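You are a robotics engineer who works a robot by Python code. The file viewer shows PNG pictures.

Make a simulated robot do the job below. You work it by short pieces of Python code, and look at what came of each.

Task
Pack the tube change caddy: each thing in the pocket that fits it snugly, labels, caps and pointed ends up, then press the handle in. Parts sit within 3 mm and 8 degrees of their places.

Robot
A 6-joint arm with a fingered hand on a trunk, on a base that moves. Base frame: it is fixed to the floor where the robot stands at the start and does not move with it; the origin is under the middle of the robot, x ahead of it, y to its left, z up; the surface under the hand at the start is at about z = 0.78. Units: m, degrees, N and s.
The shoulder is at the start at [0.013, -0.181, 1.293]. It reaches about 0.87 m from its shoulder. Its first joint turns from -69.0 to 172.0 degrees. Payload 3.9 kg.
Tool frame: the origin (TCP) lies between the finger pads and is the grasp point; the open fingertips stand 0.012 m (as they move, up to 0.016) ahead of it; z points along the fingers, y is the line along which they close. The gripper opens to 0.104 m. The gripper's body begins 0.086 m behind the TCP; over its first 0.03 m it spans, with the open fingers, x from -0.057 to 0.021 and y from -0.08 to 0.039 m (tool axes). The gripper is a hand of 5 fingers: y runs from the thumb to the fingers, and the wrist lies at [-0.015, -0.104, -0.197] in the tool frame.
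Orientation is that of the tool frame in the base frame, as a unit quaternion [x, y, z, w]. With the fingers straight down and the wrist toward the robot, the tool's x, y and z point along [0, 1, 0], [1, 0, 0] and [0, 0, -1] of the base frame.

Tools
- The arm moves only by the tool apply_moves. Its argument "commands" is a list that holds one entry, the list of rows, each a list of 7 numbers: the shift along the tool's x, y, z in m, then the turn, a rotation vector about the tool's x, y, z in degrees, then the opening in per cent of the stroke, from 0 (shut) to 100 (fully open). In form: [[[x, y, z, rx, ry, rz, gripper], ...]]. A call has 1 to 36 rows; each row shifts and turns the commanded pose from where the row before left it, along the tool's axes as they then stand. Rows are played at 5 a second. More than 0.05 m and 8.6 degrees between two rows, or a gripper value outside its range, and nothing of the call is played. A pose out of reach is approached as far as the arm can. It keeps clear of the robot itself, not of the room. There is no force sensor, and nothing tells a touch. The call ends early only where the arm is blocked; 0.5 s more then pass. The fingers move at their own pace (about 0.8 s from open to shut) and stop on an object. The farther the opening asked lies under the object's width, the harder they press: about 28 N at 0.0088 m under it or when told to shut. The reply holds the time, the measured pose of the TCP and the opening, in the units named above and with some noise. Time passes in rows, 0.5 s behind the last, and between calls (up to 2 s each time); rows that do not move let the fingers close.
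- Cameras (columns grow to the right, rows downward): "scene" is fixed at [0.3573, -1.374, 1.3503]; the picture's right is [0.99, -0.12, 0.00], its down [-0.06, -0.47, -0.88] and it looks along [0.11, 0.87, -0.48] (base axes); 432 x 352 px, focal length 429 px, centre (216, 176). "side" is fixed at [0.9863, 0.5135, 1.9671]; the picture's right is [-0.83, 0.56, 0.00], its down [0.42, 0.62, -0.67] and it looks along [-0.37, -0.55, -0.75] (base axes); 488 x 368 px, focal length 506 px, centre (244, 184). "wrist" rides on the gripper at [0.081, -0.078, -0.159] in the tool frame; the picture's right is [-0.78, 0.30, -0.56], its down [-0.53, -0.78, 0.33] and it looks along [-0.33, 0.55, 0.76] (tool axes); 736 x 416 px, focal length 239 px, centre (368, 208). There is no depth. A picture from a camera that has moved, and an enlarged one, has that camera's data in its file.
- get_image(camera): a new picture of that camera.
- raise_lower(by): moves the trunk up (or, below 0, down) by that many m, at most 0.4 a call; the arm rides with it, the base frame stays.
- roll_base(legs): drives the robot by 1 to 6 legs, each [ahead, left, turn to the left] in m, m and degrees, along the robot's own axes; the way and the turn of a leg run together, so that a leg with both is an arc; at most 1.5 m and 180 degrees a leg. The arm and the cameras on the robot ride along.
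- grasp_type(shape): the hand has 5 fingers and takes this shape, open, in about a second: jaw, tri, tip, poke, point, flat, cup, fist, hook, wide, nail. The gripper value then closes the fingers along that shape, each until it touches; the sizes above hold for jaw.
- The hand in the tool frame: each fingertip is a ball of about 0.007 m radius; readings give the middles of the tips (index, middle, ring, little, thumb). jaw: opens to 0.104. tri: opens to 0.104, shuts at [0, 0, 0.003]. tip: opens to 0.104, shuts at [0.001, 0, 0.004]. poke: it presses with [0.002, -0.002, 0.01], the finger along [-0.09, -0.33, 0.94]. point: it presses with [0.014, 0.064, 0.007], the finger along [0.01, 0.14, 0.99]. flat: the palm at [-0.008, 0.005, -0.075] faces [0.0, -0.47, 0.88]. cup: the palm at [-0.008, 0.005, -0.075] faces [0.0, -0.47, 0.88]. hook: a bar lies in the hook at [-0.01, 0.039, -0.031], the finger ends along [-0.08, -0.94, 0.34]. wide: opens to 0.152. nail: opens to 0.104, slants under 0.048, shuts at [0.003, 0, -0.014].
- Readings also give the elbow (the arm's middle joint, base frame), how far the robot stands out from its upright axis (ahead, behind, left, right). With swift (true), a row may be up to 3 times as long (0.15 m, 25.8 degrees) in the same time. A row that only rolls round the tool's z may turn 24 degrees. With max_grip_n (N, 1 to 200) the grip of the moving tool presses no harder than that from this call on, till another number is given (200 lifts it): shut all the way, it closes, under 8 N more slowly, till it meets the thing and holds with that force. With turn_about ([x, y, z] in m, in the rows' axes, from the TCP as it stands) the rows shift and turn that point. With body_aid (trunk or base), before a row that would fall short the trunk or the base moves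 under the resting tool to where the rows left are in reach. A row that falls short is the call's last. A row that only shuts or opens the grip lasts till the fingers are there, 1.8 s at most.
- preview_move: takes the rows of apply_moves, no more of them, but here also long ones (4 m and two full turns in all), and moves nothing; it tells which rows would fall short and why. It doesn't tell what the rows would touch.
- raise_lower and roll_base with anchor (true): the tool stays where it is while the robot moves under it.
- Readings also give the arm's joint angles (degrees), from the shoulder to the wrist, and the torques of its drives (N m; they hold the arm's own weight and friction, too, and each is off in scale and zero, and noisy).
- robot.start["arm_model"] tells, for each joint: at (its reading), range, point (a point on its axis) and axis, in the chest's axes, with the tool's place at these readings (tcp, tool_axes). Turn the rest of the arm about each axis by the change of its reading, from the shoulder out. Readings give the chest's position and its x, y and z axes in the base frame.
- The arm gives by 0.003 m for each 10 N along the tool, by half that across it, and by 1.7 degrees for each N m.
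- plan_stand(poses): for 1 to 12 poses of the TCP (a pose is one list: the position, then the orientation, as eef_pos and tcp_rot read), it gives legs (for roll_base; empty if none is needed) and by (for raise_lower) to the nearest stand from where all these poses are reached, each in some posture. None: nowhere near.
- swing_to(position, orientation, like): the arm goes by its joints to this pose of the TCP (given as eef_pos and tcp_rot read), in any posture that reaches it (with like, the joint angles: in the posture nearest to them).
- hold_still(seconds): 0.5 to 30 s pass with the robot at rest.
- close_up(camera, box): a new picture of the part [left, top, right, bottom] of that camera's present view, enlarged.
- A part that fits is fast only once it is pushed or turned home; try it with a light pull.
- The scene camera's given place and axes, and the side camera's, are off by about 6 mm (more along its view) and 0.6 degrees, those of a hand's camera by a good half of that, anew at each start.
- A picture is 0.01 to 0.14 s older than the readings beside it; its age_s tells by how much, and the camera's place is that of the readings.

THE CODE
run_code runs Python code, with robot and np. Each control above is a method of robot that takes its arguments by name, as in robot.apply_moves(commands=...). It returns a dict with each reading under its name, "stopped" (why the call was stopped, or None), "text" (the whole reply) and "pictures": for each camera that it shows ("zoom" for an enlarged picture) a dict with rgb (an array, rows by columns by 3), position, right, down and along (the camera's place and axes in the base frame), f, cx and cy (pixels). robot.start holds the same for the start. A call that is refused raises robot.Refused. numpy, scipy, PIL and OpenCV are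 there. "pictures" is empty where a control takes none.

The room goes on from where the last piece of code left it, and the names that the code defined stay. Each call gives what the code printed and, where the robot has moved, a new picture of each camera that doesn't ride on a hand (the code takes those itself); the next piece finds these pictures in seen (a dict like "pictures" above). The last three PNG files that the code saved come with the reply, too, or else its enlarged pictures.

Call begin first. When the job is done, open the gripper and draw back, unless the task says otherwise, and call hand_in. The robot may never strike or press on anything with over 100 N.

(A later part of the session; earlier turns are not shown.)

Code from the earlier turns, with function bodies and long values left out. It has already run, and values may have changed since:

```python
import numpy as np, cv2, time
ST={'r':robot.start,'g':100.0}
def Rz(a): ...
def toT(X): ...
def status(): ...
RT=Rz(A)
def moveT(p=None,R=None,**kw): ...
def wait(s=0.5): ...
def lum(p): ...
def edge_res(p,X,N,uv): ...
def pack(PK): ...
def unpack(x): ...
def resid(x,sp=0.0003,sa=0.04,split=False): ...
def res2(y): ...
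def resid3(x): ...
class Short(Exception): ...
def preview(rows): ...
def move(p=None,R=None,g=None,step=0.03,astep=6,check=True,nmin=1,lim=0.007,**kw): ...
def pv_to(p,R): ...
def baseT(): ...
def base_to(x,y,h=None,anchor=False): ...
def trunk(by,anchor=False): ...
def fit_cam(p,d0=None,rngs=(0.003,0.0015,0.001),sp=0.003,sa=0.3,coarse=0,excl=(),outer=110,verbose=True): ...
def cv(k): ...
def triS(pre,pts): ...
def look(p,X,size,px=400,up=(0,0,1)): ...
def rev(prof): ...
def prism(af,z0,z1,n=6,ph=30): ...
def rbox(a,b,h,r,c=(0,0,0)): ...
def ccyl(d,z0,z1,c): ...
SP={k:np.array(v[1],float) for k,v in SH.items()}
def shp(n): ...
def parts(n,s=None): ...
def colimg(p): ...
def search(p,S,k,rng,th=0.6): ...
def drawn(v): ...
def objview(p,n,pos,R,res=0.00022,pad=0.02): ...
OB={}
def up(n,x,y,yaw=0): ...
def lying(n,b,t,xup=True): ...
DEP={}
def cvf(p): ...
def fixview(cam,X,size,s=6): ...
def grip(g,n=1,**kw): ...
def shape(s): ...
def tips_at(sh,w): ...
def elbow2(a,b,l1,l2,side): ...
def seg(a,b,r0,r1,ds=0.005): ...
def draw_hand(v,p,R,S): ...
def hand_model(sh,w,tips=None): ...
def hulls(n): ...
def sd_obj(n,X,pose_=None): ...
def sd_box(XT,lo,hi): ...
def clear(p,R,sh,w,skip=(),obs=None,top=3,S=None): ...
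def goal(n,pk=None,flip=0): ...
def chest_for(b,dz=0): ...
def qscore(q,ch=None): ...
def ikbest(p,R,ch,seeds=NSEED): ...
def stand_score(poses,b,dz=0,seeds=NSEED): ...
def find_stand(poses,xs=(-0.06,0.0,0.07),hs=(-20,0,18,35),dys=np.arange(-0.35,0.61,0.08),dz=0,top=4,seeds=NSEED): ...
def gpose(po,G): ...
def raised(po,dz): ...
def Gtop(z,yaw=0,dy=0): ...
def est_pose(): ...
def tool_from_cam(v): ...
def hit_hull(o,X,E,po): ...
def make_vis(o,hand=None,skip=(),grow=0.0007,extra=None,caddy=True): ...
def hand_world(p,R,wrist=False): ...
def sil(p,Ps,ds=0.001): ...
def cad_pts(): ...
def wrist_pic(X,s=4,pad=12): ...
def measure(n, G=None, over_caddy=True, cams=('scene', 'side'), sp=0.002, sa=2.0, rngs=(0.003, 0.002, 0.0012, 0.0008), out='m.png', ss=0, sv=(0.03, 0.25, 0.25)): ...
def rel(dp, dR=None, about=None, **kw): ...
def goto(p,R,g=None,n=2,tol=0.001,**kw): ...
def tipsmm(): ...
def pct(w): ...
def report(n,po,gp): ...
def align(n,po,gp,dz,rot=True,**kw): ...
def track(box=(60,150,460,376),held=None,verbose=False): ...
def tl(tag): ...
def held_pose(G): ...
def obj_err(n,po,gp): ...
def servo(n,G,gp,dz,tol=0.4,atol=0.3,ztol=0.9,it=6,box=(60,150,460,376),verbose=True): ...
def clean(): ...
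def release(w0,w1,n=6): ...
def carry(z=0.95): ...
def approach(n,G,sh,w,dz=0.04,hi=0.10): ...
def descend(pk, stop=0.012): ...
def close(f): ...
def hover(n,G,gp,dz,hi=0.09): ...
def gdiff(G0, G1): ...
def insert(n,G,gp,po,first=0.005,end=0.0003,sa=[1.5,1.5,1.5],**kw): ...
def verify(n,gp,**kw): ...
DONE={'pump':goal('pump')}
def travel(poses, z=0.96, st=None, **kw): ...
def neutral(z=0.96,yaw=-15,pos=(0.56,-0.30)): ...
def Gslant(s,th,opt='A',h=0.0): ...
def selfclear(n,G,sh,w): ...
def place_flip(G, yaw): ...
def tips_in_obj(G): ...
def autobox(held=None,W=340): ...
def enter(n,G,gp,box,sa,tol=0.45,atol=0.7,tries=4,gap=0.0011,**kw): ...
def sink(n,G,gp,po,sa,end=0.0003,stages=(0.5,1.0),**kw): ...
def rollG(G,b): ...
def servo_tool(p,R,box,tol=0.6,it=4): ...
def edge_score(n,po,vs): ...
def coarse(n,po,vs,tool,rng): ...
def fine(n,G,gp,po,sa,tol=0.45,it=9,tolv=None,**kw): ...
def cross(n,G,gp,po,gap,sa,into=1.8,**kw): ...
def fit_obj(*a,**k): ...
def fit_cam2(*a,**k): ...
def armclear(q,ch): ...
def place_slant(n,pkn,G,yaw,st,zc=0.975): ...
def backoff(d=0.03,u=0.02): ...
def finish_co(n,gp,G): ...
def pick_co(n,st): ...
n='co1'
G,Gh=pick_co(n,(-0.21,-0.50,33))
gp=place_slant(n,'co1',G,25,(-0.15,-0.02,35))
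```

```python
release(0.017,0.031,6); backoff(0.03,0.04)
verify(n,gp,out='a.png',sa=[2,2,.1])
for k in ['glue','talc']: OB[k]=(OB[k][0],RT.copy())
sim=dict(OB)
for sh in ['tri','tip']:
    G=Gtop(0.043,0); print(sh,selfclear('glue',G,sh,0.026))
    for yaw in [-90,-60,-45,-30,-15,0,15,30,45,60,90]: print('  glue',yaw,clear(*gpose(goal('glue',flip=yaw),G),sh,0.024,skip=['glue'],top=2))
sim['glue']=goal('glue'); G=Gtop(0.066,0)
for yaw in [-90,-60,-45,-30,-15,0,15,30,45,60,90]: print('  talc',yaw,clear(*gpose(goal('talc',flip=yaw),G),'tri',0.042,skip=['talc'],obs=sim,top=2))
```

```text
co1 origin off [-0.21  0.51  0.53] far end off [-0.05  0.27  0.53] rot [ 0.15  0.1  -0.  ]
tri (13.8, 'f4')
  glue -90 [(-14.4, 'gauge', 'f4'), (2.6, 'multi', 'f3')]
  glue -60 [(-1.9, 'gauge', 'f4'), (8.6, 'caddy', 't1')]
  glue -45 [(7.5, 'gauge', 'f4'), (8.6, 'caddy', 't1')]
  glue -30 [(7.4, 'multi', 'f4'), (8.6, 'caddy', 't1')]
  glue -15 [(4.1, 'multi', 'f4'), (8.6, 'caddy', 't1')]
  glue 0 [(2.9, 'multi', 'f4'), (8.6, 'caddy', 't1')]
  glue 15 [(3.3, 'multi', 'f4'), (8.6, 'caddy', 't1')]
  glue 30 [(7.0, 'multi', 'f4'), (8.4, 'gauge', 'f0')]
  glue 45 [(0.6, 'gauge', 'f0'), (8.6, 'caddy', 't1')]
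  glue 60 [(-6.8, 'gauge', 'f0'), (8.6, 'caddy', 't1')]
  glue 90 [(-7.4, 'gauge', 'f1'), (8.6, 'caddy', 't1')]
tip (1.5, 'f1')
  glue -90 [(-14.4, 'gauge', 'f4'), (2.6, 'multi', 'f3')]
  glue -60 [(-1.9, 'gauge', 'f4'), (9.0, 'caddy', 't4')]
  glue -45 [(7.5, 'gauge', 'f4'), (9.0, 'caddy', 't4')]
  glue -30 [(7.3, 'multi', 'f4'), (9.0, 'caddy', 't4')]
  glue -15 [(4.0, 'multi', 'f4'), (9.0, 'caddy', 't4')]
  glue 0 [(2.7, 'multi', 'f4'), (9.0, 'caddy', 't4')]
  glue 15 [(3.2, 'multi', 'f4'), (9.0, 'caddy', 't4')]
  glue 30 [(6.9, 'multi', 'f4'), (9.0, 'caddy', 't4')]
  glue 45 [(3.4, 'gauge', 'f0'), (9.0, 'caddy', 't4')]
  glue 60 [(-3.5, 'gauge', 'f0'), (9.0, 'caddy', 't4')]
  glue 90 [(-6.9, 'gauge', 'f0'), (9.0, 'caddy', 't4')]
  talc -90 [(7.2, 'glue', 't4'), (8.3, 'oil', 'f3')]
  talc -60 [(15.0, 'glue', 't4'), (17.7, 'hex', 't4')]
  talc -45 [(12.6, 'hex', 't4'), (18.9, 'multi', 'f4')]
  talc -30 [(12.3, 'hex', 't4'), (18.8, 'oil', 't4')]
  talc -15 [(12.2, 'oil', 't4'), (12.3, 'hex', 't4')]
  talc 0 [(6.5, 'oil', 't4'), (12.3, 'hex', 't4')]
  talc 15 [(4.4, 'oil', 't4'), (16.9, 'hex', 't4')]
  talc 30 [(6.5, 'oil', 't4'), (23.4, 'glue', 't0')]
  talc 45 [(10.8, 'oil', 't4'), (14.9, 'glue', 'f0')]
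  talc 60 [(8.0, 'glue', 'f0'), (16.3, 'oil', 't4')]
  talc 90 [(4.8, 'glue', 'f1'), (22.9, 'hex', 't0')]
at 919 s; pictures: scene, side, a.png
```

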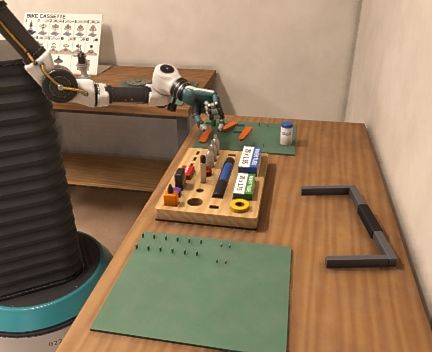

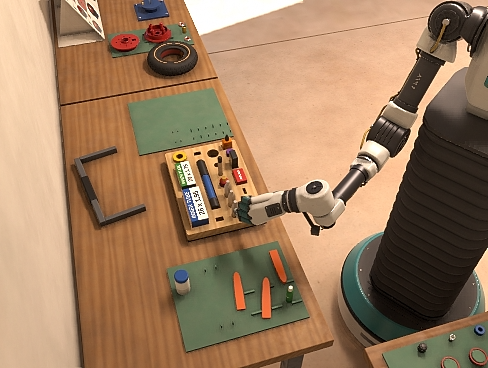

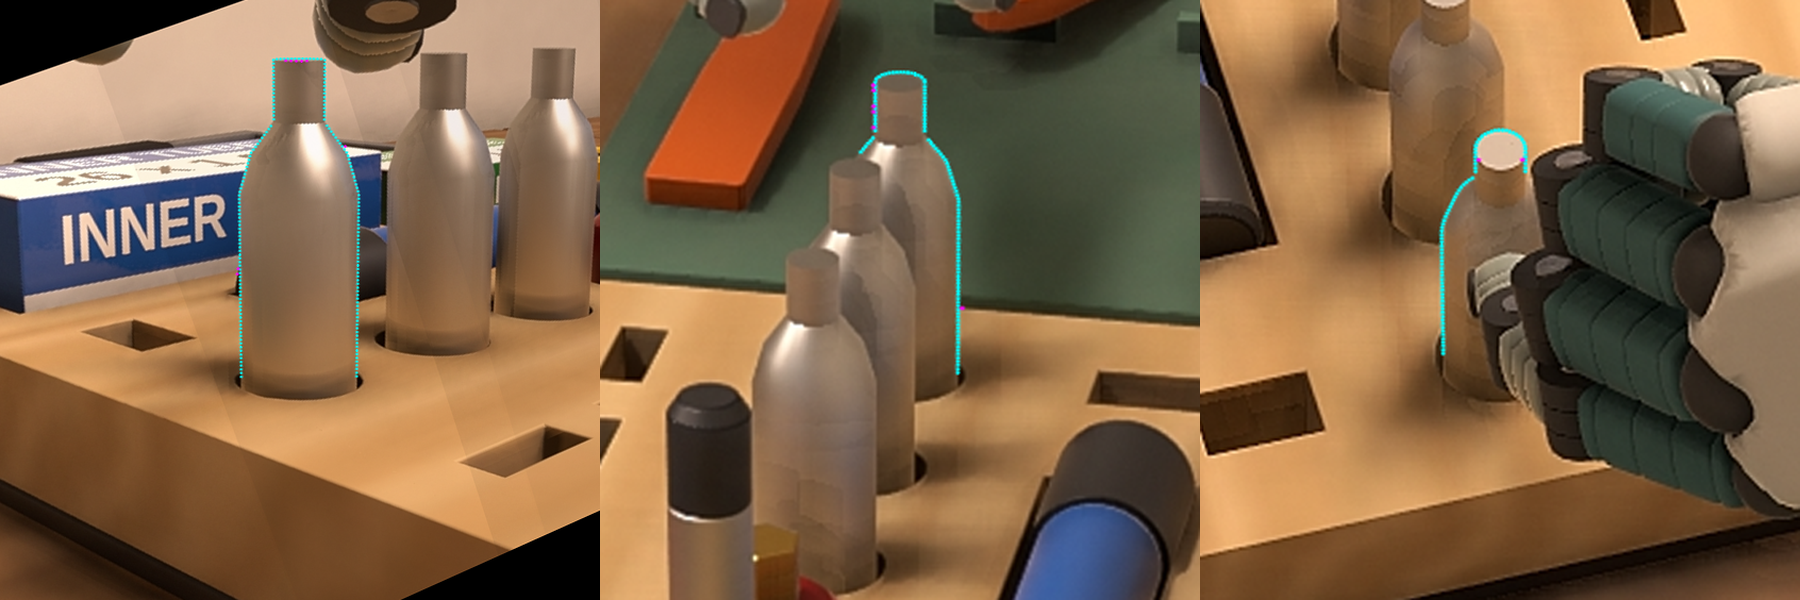

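```python
carry(0.975); neutral(0.975)
status()
import inspect
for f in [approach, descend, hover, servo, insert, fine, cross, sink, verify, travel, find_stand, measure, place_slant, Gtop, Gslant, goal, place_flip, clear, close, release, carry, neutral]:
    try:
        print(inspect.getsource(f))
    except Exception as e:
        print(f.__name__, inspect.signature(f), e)
```

```text
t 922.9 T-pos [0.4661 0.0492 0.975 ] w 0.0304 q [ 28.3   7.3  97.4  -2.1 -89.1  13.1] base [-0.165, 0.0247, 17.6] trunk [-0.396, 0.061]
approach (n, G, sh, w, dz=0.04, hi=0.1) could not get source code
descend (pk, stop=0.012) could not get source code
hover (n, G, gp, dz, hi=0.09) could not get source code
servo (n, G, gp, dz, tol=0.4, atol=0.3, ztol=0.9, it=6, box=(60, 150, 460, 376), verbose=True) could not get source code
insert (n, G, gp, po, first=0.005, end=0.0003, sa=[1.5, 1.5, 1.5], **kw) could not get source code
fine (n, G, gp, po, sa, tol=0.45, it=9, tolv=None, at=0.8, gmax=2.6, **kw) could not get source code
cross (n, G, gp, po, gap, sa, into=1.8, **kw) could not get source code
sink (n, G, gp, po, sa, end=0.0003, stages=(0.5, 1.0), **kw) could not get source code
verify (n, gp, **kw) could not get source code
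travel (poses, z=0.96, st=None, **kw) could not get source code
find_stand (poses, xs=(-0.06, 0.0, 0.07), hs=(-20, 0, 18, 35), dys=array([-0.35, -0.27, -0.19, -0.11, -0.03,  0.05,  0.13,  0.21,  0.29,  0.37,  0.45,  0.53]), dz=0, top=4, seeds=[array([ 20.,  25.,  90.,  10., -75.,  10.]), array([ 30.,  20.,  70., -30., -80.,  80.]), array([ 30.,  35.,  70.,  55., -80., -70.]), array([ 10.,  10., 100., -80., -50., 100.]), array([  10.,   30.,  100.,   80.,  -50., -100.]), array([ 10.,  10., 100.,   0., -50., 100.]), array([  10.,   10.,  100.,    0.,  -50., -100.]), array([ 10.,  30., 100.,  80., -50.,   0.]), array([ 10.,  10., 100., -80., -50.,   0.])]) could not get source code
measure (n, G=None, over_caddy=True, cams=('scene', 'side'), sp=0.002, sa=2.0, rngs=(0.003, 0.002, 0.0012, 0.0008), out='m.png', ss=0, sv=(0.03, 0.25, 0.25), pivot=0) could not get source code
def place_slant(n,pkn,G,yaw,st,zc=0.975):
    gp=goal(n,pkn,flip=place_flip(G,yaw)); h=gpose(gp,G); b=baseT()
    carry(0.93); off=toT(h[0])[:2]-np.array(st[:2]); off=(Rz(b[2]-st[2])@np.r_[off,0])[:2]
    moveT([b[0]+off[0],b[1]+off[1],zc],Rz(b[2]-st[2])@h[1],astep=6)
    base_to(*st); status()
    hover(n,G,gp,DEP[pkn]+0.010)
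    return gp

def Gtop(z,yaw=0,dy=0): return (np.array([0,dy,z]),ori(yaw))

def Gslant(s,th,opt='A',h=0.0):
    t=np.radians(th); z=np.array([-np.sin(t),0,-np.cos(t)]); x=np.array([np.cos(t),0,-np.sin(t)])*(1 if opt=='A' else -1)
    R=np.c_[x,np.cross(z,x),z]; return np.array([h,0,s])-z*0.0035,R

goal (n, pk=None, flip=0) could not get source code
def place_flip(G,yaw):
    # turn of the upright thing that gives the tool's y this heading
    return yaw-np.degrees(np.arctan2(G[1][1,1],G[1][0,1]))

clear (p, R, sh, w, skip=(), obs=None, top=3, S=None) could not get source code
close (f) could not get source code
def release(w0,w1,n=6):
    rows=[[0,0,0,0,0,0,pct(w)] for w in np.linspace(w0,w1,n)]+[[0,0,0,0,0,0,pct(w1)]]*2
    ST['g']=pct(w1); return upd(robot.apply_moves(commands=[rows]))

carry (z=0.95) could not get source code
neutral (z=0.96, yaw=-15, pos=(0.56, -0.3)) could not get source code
at 923 s; pictures: scene, side
```

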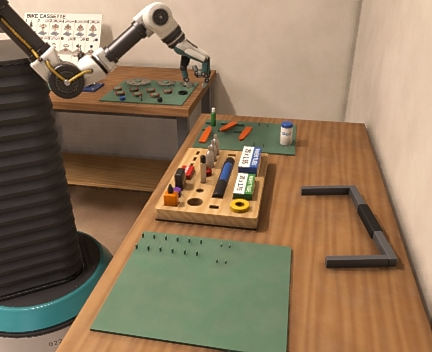

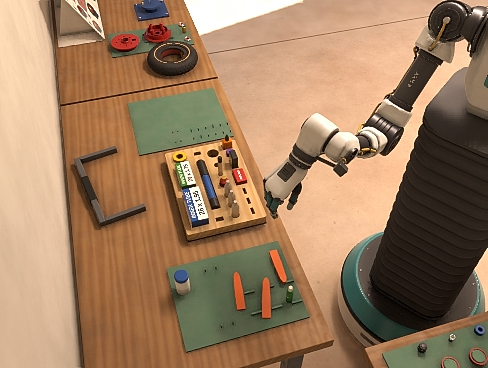

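```python
import dis
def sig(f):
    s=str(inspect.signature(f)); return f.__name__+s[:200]
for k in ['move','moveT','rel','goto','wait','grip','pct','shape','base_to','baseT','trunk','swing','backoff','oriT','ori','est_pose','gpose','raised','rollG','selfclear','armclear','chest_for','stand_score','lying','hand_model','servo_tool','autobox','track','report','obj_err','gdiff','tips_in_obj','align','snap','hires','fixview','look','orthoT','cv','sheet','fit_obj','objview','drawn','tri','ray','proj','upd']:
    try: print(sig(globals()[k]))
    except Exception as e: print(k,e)
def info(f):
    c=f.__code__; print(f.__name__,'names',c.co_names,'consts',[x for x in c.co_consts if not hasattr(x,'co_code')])
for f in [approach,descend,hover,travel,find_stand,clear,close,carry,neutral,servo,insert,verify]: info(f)
print(OB['glue'],OB['talc'],SP['glue'],SP['talc'])
print(DONE)
```

```text
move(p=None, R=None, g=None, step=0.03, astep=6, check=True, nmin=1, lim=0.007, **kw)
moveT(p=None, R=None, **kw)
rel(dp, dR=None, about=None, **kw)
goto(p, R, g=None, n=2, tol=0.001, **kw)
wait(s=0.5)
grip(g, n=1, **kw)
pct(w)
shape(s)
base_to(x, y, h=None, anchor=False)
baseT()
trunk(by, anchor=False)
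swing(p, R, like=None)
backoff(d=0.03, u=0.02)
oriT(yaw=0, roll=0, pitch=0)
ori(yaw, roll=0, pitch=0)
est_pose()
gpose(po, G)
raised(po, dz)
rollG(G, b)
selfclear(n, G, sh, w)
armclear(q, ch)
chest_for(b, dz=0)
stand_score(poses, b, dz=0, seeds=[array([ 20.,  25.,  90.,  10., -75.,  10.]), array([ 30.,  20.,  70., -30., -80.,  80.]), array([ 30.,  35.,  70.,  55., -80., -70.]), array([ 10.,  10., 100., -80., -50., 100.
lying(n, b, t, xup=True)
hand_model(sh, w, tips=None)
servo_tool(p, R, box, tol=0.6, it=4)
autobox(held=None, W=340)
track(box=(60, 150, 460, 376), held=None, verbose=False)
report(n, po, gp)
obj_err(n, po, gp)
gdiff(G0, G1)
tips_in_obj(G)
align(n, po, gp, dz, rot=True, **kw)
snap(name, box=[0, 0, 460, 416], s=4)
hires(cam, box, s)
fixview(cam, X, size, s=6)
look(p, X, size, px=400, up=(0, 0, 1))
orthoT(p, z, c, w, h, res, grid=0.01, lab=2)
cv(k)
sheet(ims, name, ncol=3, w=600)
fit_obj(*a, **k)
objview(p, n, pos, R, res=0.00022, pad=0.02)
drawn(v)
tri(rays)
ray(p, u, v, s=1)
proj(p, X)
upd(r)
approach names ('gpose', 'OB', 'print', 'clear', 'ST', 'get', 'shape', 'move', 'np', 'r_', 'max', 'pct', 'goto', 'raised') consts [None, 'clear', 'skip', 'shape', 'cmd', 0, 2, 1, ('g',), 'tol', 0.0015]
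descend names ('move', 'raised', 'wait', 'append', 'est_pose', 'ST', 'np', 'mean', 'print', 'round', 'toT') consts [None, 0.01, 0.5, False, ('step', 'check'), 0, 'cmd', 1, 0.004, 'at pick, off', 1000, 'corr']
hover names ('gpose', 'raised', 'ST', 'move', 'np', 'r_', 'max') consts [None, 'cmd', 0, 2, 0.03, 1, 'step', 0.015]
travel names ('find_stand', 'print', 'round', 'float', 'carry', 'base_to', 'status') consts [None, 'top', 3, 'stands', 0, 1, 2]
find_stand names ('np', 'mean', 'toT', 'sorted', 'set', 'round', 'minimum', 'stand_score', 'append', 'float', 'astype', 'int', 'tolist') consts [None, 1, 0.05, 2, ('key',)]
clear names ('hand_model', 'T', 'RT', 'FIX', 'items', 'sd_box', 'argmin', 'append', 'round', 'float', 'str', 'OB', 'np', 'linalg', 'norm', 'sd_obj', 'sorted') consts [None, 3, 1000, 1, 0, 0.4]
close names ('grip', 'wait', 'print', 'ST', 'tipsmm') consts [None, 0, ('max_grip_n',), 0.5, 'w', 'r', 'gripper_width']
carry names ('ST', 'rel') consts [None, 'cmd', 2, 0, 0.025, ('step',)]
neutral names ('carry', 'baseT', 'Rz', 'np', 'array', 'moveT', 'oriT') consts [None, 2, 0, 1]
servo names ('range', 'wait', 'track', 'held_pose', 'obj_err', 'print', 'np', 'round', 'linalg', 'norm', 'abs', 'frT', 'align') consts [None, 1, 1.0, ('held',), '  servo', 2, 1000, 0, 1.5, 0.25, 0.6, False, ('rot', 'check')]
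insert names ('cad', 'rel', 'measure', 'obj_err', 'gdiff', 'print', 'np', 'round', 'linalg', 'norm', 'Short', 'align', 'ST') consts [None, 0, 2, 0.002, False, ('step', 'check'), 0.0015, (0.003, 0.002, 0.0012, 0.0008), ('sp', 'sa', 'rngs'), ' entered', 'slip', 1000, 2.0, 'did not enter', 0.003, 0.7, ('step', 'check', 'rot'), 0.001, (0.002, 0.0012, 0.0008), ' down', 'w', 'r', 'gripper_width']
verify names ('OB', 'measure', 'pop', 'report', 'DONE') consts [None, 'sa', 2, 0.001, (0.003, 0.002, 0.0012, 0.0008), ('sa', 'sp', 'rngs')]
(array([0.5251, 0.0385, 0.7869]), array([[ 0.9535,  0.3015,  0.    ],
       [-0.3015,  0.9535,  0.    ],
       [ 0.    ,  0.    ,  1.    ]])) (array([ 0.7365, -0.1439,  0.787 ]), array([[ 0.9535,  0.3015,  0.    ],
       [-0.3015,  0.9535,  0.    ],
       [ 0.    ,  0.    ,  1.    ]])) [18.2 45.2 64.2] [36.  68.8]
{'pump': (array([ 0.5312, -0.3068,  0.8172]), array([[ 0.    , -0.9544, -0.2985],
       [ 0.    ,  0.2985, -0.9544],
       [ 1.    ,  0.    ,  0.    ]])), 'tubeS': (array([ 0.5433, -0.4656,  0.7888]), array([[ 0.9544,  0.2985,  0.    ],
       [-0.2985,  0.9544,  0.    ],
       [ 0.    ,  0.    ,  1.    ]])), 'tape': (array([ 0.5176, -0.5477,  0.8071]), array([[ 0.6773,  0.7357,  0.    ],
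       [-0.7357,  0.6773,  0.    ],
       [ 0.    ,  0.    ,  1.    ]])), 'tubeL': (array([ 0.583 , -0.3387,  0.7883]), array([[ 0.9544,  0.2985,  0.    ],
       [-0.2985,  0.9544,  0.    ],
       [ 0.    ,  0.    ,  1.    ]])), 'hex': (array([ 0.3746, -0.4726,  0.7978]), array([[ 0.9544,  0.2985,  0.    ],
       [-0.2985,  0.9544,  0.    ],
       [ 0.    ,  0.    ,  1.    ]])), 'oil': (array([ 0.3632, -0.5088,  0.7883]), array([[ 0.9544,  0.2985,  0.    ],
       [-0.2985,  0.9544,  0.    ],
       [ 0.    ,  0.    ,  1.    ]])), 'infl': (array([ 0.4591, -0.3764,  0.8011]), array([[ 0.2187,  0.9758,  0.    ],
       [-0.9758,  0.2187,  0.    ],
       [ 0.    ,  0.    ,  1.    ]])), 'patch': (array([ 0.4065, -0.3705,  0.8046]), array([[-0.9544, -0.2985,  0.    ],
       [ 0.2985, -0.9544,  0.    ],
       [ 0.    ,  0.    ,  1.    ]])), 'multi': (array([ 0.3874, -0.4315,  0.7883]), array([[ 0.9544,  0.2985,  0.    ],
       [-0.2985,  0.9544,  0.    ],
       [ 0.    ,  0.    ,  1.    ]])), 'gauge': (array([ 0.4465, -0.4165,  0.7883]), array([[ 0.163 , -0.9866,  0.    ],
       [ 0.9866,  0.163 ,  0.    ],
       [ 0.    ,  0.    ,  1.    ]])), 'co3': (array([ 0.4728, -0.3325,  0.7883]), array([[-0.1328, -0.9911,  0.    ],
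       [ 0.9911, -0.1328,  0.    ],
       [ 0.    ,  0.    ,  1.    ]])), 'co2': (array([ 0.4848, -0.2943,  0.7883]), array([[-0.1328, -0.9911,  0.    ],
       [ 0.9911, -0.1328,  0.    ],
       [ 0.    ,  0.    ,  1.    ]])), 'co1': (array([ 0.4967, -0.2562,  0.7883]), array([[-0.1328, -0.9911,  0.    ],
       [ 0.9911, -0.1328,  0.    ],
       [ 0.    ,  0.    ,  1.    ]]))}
at 923 s; pictures: none, as the robot has not moved
```

```python
n='glue'
for sh in ['tri','tip']:
  for z in [0.040,0.043]:
    G=Gtop(z,0)
    print(sh,z,'self',selfclear(n,G,sh,0.015))
    for yaw in [-60,-45,-35,-20,0,30,45]:
        gp=goal(n,flip=yaw); h=gpose(gp,G)
        print('  place',yaw,clear(h[0],h[1],sh,0.024,skip=(n,),top=2))
G=Gtop(0.043,0)
for yaw in [-30,0,30]:
    Gp=Gtop(0.043,yaw); pk=gpose(OB[n],Gp)
    print('pick',yaw,clear(pk[0],pk[1],'tri',0.04,skip=(n,),top=2), find_stand([pk,raised(pk,0.1)],xs=(-0.1,-0.05,0.0,0.06),hs=(18,35),top=2))
```

```text
tri 0.04 self (10.1, 'f4')
  place -60 [(-2.5, 'gauge', 'f4'), (5.6, 'caddy', 't1')]
  place -45 [(5.6, 'caddy', 't1'), (6.5, 'gauge', 'f4')]
  place -35 [(5.6, 'caddy', 't1'), (8.0, 'multi', 'f4')]
  place -20 [(4.0, 'multi', 'f4'), (5.6, 'caddy', 't1')]
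  place 0 [(1.4, 'multi', 'f4'), (5.6, 'caddy', 't1')]
  place 30 [(5.6, 'caddy', 't1'), (6.3, 'multi', 'f4')]
  place 45 [(0.3, 'gauge', 'f0'), (5.6, 'caddy', 't1')]
tri 0.043 self (10.2, 'f4')
  place -60 [(-1.9, 'gauge', 'f4'), (8.6, 'caddy', 't1')]
  place -45 [(7.5, 'gauge', 'f4'), (8.6, 'caddy', 't1')]
  place -35 [(8.6, 'caddy', 't1'), (9.0, 'multi', 'f4')]
  place -20 [(4.8, 'multi', 'f4'), (8.6, 'caddy', 't1')]
  place 0 [(2.9, 'multi', 'f4'), (8.6, 'caddy', 't1')]
  place 30 [(7.0, 'multi', 'f4'), (8.4, 'gauge', 'f0')]
  place 45 [(0.6, 'gauge', 'f0'), (8.6, 'caddy', 't1')]
tip 0.04 self (-0.6, 'f1')
  place -60 [(-2.5, 'gauge', 'f4'), (6.0, 'caddy', 't4')]
  place -45 [(6.0, 'caddy', 't4'), (6.5, 'gauge', 'f4')]
  place -35 [(6.0, 'caddy', 't4'), (7.9, 'multi', 'f4')]
  place -20 [(3.9, 'multi', 'f4'), (6.0, 'caddy', 't4')]
  place 0 [(1.3, 'multi', 'f4'), (6.0, 'caddy', 't4')]
  place 30 [(6.0, 'caddy', 't4'), (6.2, 'multi', 'f4')]
  place 45 [(2.5, 'gauge', 'f0'), (6.0, 'caddy', 't4')]
tip 0.043 self (1.5, 'f1')
  place -60 [(-1.9, 'gauge', 'f4'), (9.0, 'caddy', 't4')]
  place -45 [(7.5, 'gauge', 'f4'), (9.0, 'caddy', 't4')]
  place -35 [(8.9, 'multi', 'f4'), (9.0, 'caddy', 't4')]
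  place -20 [(4.7, 'multi', 'f4'), (9.0, 'caddy', 't4')]
  place 0 [(2.7, 'multi', 'f4'), (9.0, 'caddy', 't4')]
  place 30 [(6.9, 'multi', 'f4'), (9.0, 'caddy', 't4')]
  place 45 [(3.4, 'gauge', 'f0'), (9.0, 'caddy', 't4')]
pick -30 [(18.7, 'levB', 't1'), (24.5, 'rail0', 't4')] [(9.9, (-0.1, 0.05, 35), [[31, -11, 58, -45, -78, 75], [34, -13, 72, -46, -90, 64]]), (7.2, (-0.1, 0.01, 35), [[37, -14, 47, -48, -76, 81], [39, -16, 63, -48, -89, 69]])]
pick 0 [(20.1, 'levB', 't1'), (23.8, 'rail1', 't0')] [(np.float64(6.5), (-0.1, 0.01, 35), [[28, -12, 64, -36, -64, 46], [32, -14, 78, -35, -79, 36]]), (4.3, (-0.1, -0.07, 35), [[40, -16, 42, -43, -59, 58], [41, -19, 59, -41, -74, 46]])]
pick 30 [(21.5, 'levB', 't1'), (23.9, 'rail1', 't1')] [(8.3, (-0.1, -0.07, 35), [[35, -13, 55, -19, -54, 15], [38, -15, 70, -19, -71, 10]]), (np.float64(4.2), (-0.1, 0.01, 35), [[26, -7, 73, -11, -62, 8], [30, -8, 86, -11, -78, 5]])]
at 923 s; pictures: none, as the robot has not moved
```

```python
n='glue'; G=Gtop(0.043,-30); pk=gpose(OB[n],G)
print(stand_score([pk,raised(pk,0.1)],(-0.1,0.04,35)))
base_to(-0.1,0.04,35); status()
approach(n,G,'tri',0.040,dz=0.045)
status()
po,_=measure(n,None,over_caddy=False,sa=[2,2,.1])
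print(toT(po[0])*1000, toT(OB[n][0])*1000)
```

```text
(9.139007455450098, [array([ 32.1937, -11.9549,  55.3825, -46.062 , -77.1431,  76.7167]), array([ 35.0939, -13.861 ,  69.5879, -46.1936, -90.0399,  65.4037])])
t 925.3 T-pos [0.5316 0.1185 0.976 ] w 0.0304 q [ 28.4   7.3  97.3  -2.1 -89.   13. ] base [-0.084, 0.0656, 17.6] trunk [-0.396, 0.061]
clear [(18.7, 'levB', 't1'), (24.5, 'rail0', 't4'), (26.8, 'levA', 't1')]
t 931.0 T-pos [0.4884 0.1951 0.8757] w 0.0397 q [ 32.1 -13.1  64.2 -46.2 -83.6  71. ] base [-0.084, 0.0656, 17.6] trunk [-0.396, 0.061]
[489.7997 193.6717 786.8476] [489.0993 195.0227 786.9271]
at 932 s; pictures: scene, side, m.png
```

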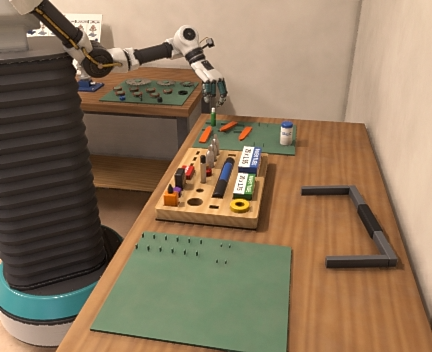

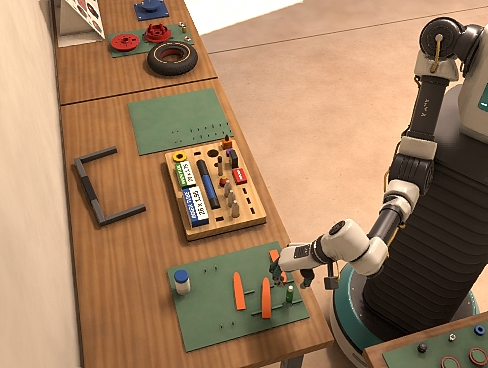

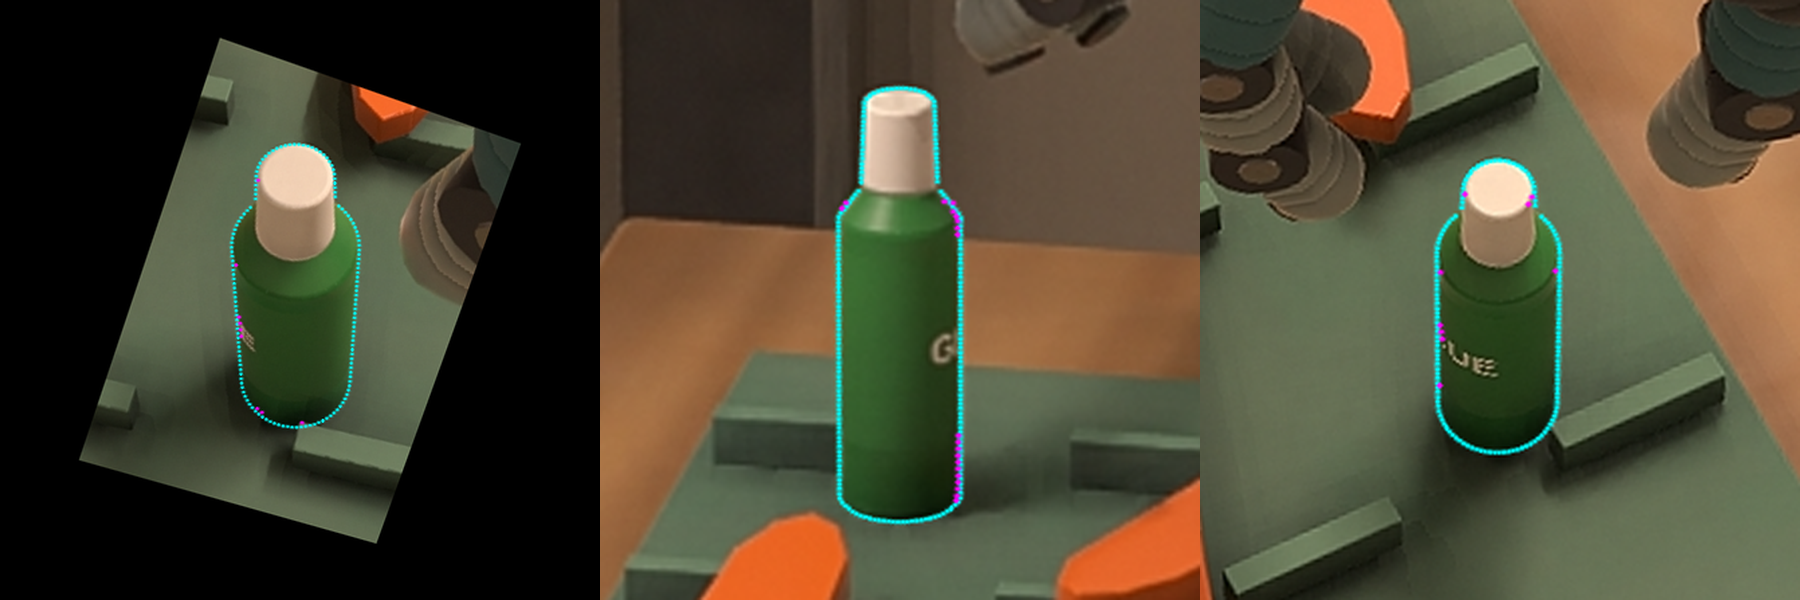

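```python
OB[n]=(np.r_[(po[0][:2]*0.7+OB[n][0][:2]*0.3),OB[n][0][2]],OB[n][1])
G=Gtop(0.043,-30); pk=gpose(OB[n],G)
descend(pk)
close(10)
rel([0,0,0.004],step=0.002); rel([0,0,0.026],step=0.01); wait(0.5)
po,G=measure(n,G,over_caddy=False,sa=[2,2,.1])
print(G[0]*1000, tips_in_obj(G)); print(toT(po[0])*1000, RT.T@po[1][:,2])
```

```text
at pick, off [-1.5  1.4  0.5] corr [ 2.   0.6 -0.5]
w 0.0115 [[9.0, 8.5, 4.2], [-9.3, 10.9, 3.9], [-24.8, -6.9, -64.3], [-35.7, -7.1, -68.7], [0.0, -15.3, 1.9]]
[ 0.3551  0.6586 43.1995] [[12.1, 4.2, 38.8], [-12.9, 8.3, 41.5]]
[487.102  195.7046 815.9714] [-0.015  -0.0073  0.9999]
at 942 s; pictures: scene, side, m.png
```

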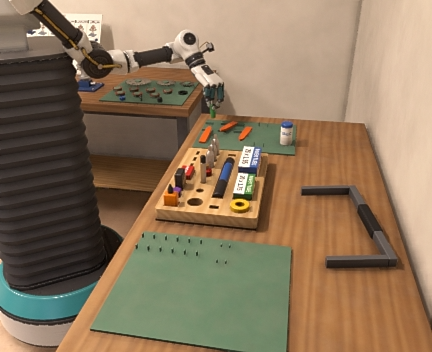

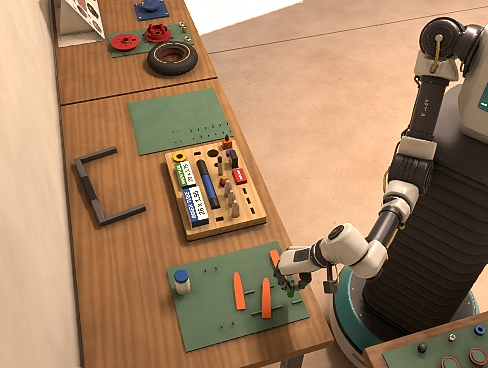

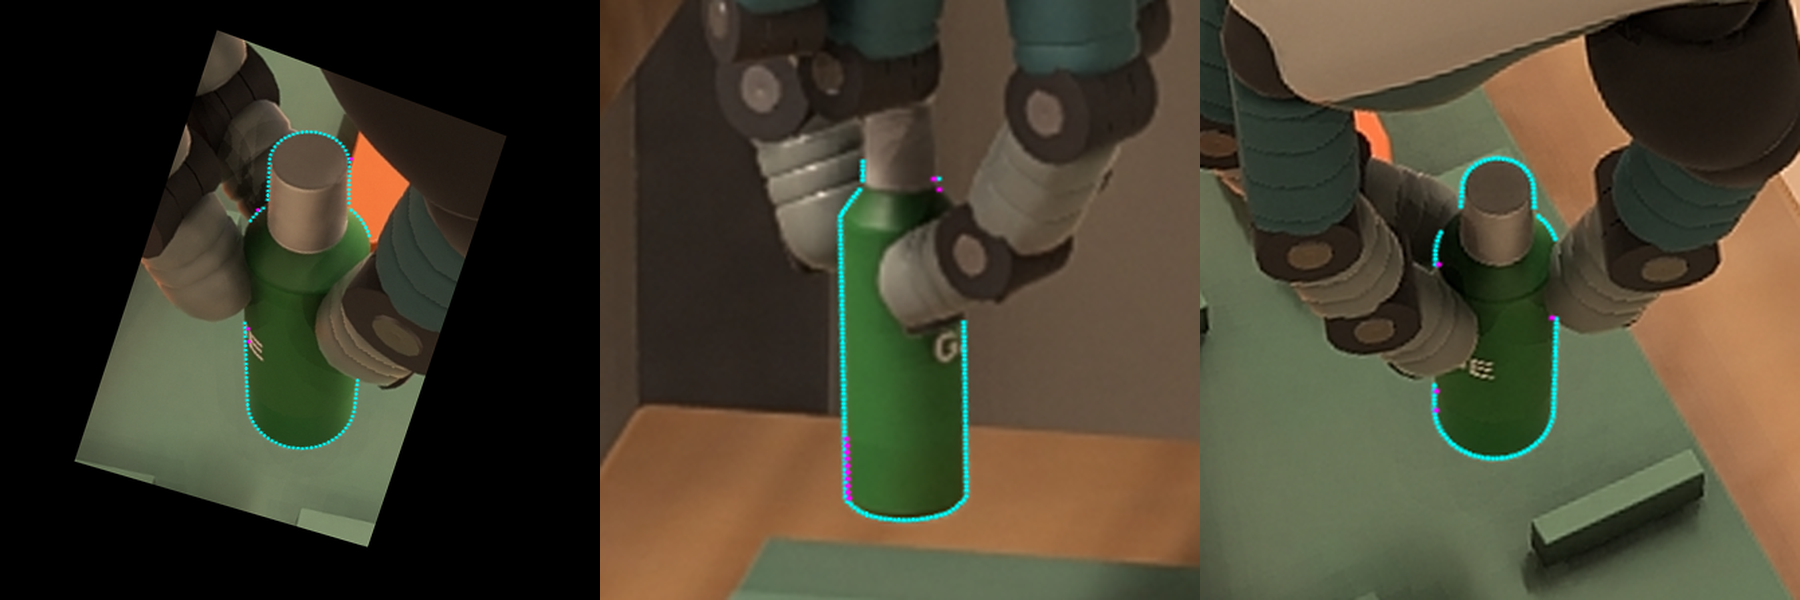

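```python
gp=goal(n,flip=-8); h=gpose(gp,G)
for fl in [-14,-11,-8,-5,-2]:
    g_=goal(n,flip=fl); h_=gpose(g_,G); print(fl,clear(h_[0],h_[1],'tri',0.020,skip=(n,),top=3))
print(find_stand([h,raised(h,0.12)],xs=(-0.1,-0.06,0.0,0.06),hs=(0,18,35),top=5))
```

```text
-14 [(6.2, 'gauge', 'f4'), (8.4, 'caddy', 't0'), (12.7, 'pump', 't0')]
-11 [(8.1, 'gauge', 'f4'), (8.4, 'caddy', 't0'), (12.3, 'pump', 't0')]
-8 [(8.4, 'caddy', 't0'), (10.0, 'gauge', 'f4'), (11.9, 'multi', 'f4')]
-5 [(8.4, 'caddy', 't0'), (10.9, 'multi', 'f4'), (11.9, 'gauge', 'f4')]
-2 [(8.4, 'caddy', 't0'), (9.9, 'multi', 'f4'), (11.7, 'pump', 't0')]
[(31.0, (-0.1, 0.05, 18), [[25, 27, 63, -3, -65, 50], [27, 33, 80, 3, -84, 47]]), (np.float64(27.5), (-0.06, 0.05, 0), [[36, 7, 55, -17, -61, 40], [39, 8, 72, -14, -81, 33]]), (27.3, (-0.1, -0.01, 18), [[26, 20, 65, -10, -68, 52], [30, 24, 81, -5, -88, 47]]), (27.1, (-0.06, 0.05, 18), [[15, 29, 76, -1, -69, 54], [18, 37, 92, 7, -88, 52]]), (np.float64(24.9), (-0.1, -0.09, 18), [[28, 11, 65, -20, -71, 55], [33, 13, 80, -17, -90, 47]])]
at 942 s; pictures: none, as the robot has not moved
```

```python
gp=goal(n,flip=-6); h=gpose(gp,G); st=(-0.1,0.02,18)
carry(0.975)
b=baseT()
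off=toT(h[0])[:2]-np.array(st[:2]); off=(Rz(b[2]-st[2])@np.r_[off,0])[:2]
print(b[0]+off[0],b[1]+off[1])
moveT([b[0]+off[0],b[1]+off[1],0.975],Rz(b[2]-st[2])@h[1],astep=6)
base_to(*st); status()
hover(n,G,gp,DEP[n]+0.010); wait(0.5)
po,G=measure(n,G,sa=[2,2,.1]); report(n,po,gp)
```

```text
0.6185430866186322 -0.07999927317387218
t 948.3 T-pos [ 0.5501 -0.3088  0.9756] w 0.0114 q [ 28.6  30.3  84.6   0.9 -89.2  45. ] base [-0.0865, 0.0527, 0.2] trunk [-0.396, 0.061]
glue origin off [-0.05  1.12 32.66] far end off [ 0.17  1.25 32.66] rot [-0.11  0.19 -0.05]
at 953 s; pictures: scene, side, m.png
```

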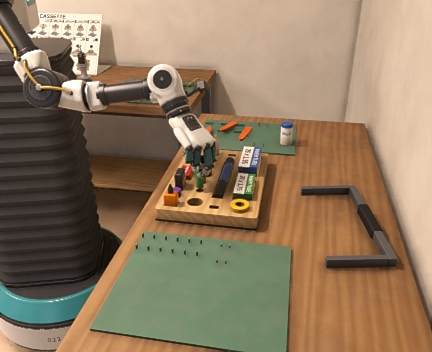

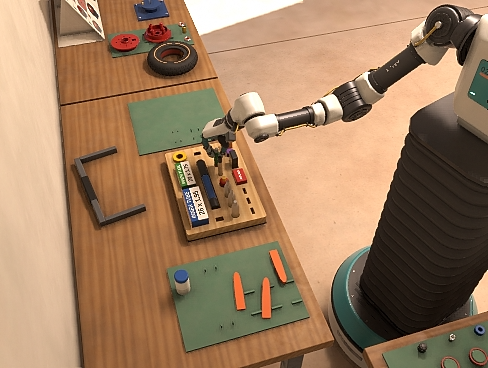

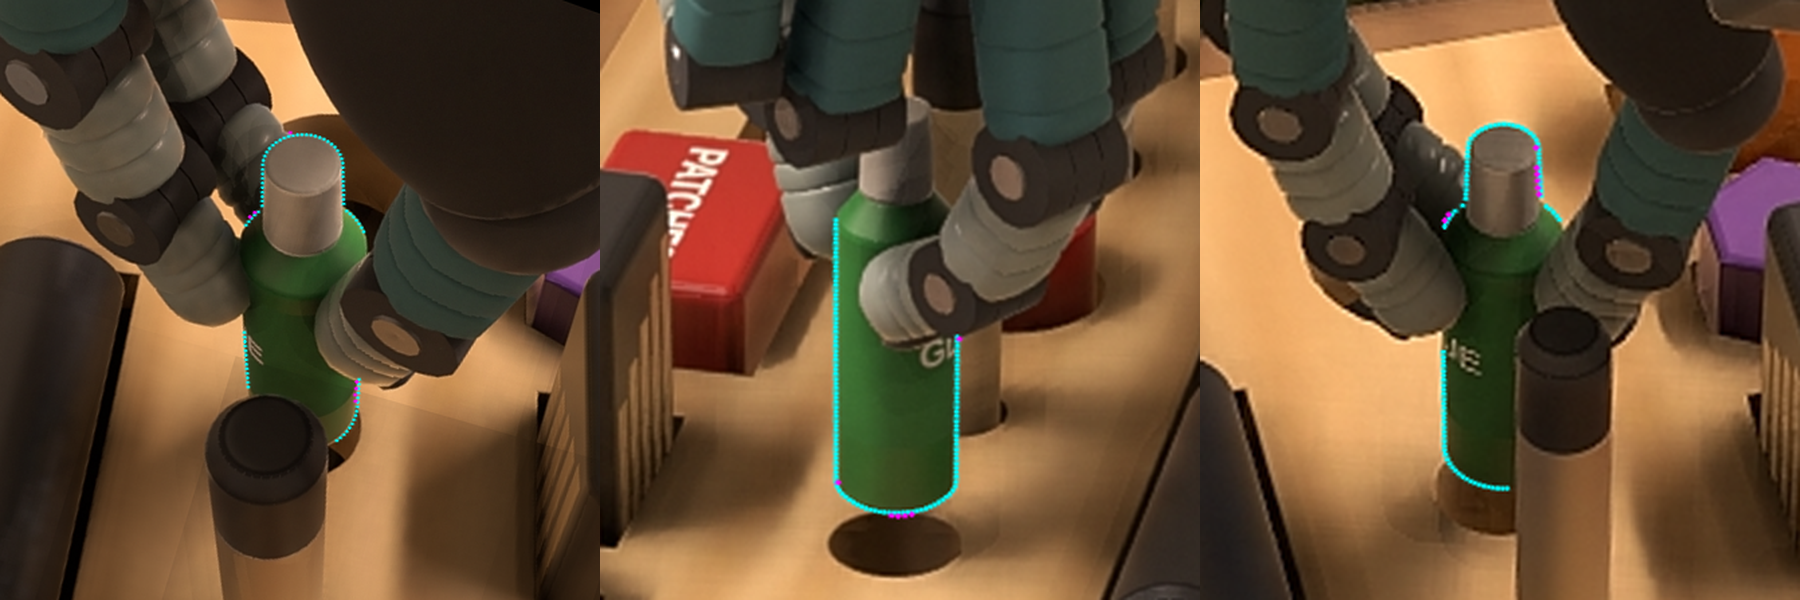

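```python
sa=[2,2,.1]
align(n,po,gp,DEP[n]+0.003,rot=False); wait(0.5)
po,G=measure(n,G,sa=sa); report(n,po,gp)
po,G,gap=fine(n,G,gp,po,sa,tol=0.45)
print(gap)
```

```text
glue origin off [-1.01 -0.26 25.62] far end off [-0.95 -0.6  25.62] rot [ 0.3   0.05 -0.05]
  fine [-1.01 -0.26] gap 2.42 [0.3  0.05 0.  ] w 0.0107
  fine [-1.  -0.1] gap 1.17 [0.47 0.15 0.  ] w 0.0107
  fine [ 0.63 -0.85] gap 2.09 [ 0.2  -0.31  0.  ] w 0.0105
  fine [-0.51  0.12] gap 2.03 [ 0.21 -0.14  0.  ] w 0.0105
  fine [0.63 0.36] gap 0.70 [ 0.17 -0.33  0.  ] w 0.0105
  fine [ 0.07 -0.31] gap 1.92 [ 0.12 -0.26  0.  ] w 0.0105
1.919464829812867
at 959 s; pictures: scene, side, m.png
```

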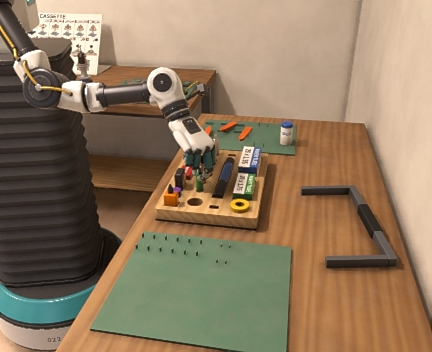

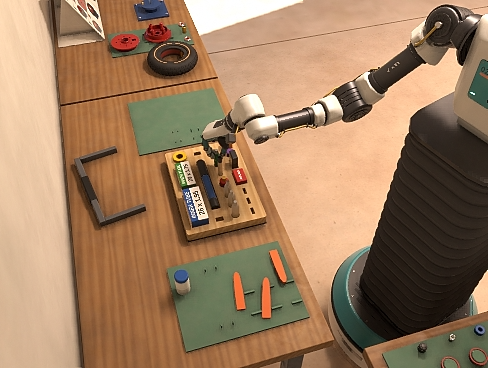

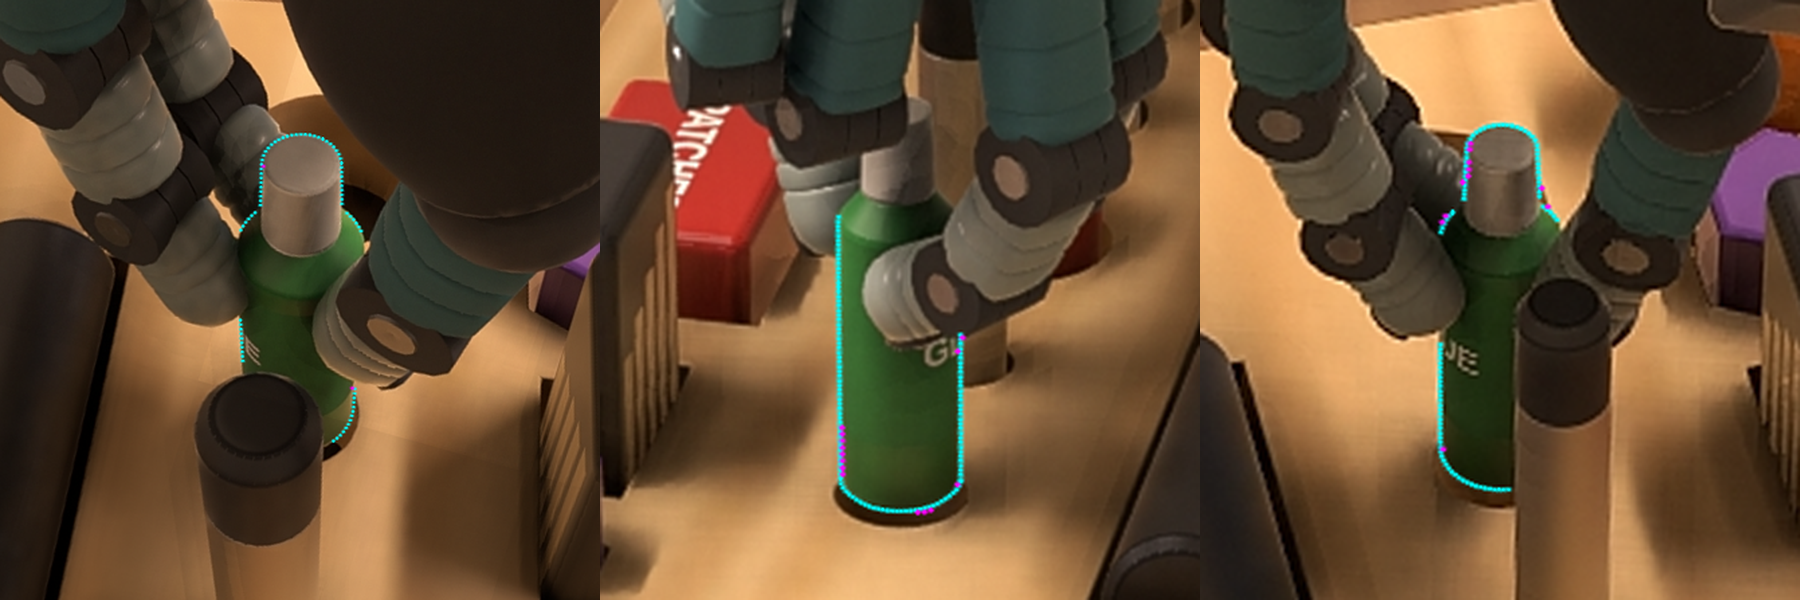

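```python
r=cross(n,G,gp,po,gap,sa)
print(type(r),len(r))
po,G=r[0],r[1]
r=sink(n,G,gp,po,sa); po,G=r[0],r[1]
report(n,po,gp)
```

```text
cross [-0.88  0.81] gap -1.56 [ 0.12 -0.53  0.  ] if rigid [-1.    0.68 -1.44] [[13.0, 4.5, 39.5], [-11.6, 8.6, 41.4]]
<class 'tuple'> 3
 sink [ 1.05 -0.63 11.12] [0.61 0.19 0.  ] slip [-0.13 -0.46  0.04] [ 0.74 -0.08 -0.01] w 0.0105
 sink [-0.36  0.96 -0.11] [ 0.78 -0.12  0.  ] slip [ 0.46 -0.1  -0.07] [-0.12  0.41 -0.  ] w 0.0105
glue origin off [-0.36  0.96 -0.11] far end off [-0.5   0.09 -0.11] rot [ 0.78 -0.12 -0.04]
at 964 s; pictures: scene, side, m.png
```

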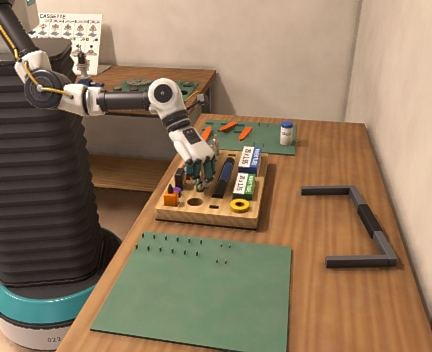

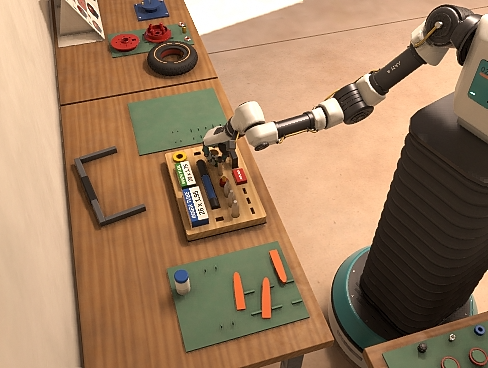

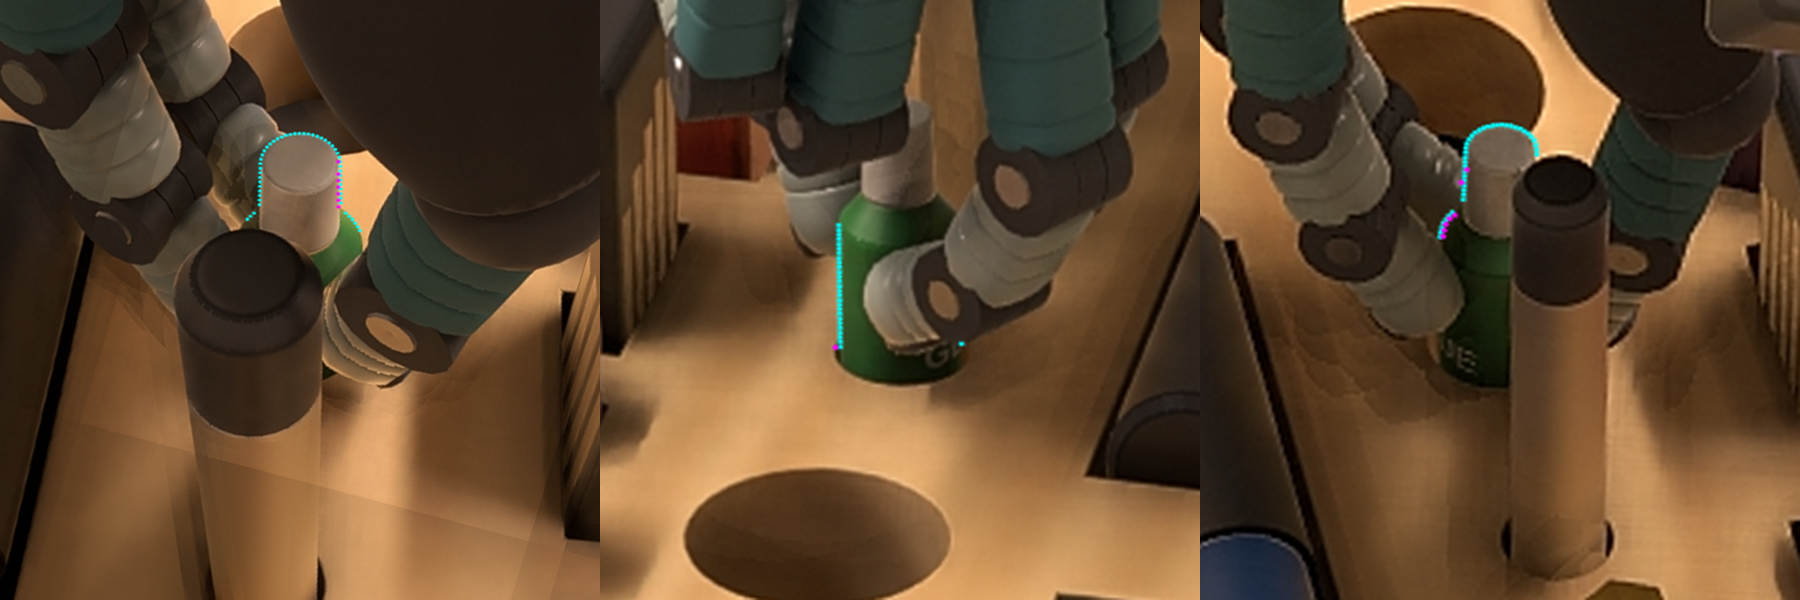

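```python
release(0.0105,0.022,6)
print(tipsmm())
rel([0,0,0.045],step=0.008); wait(0.5)
verify(n,gp,sa=sa)
```

```text
[[9.1, 17.5, 3.7], [-9.0, 17.7, 3.1], [-25.1, -7.1, -55.4], [-35.1, -7.5, -61.7], [-0.6, -18.3, 2.9]]
glue origin off [-0.4   0.39 -0.4 ] far end off [-0.49  0.44 -0.4 ] rot [-0.04 -0.08  0.  ]
at 969 s; pictures: scene, side, m.png
```

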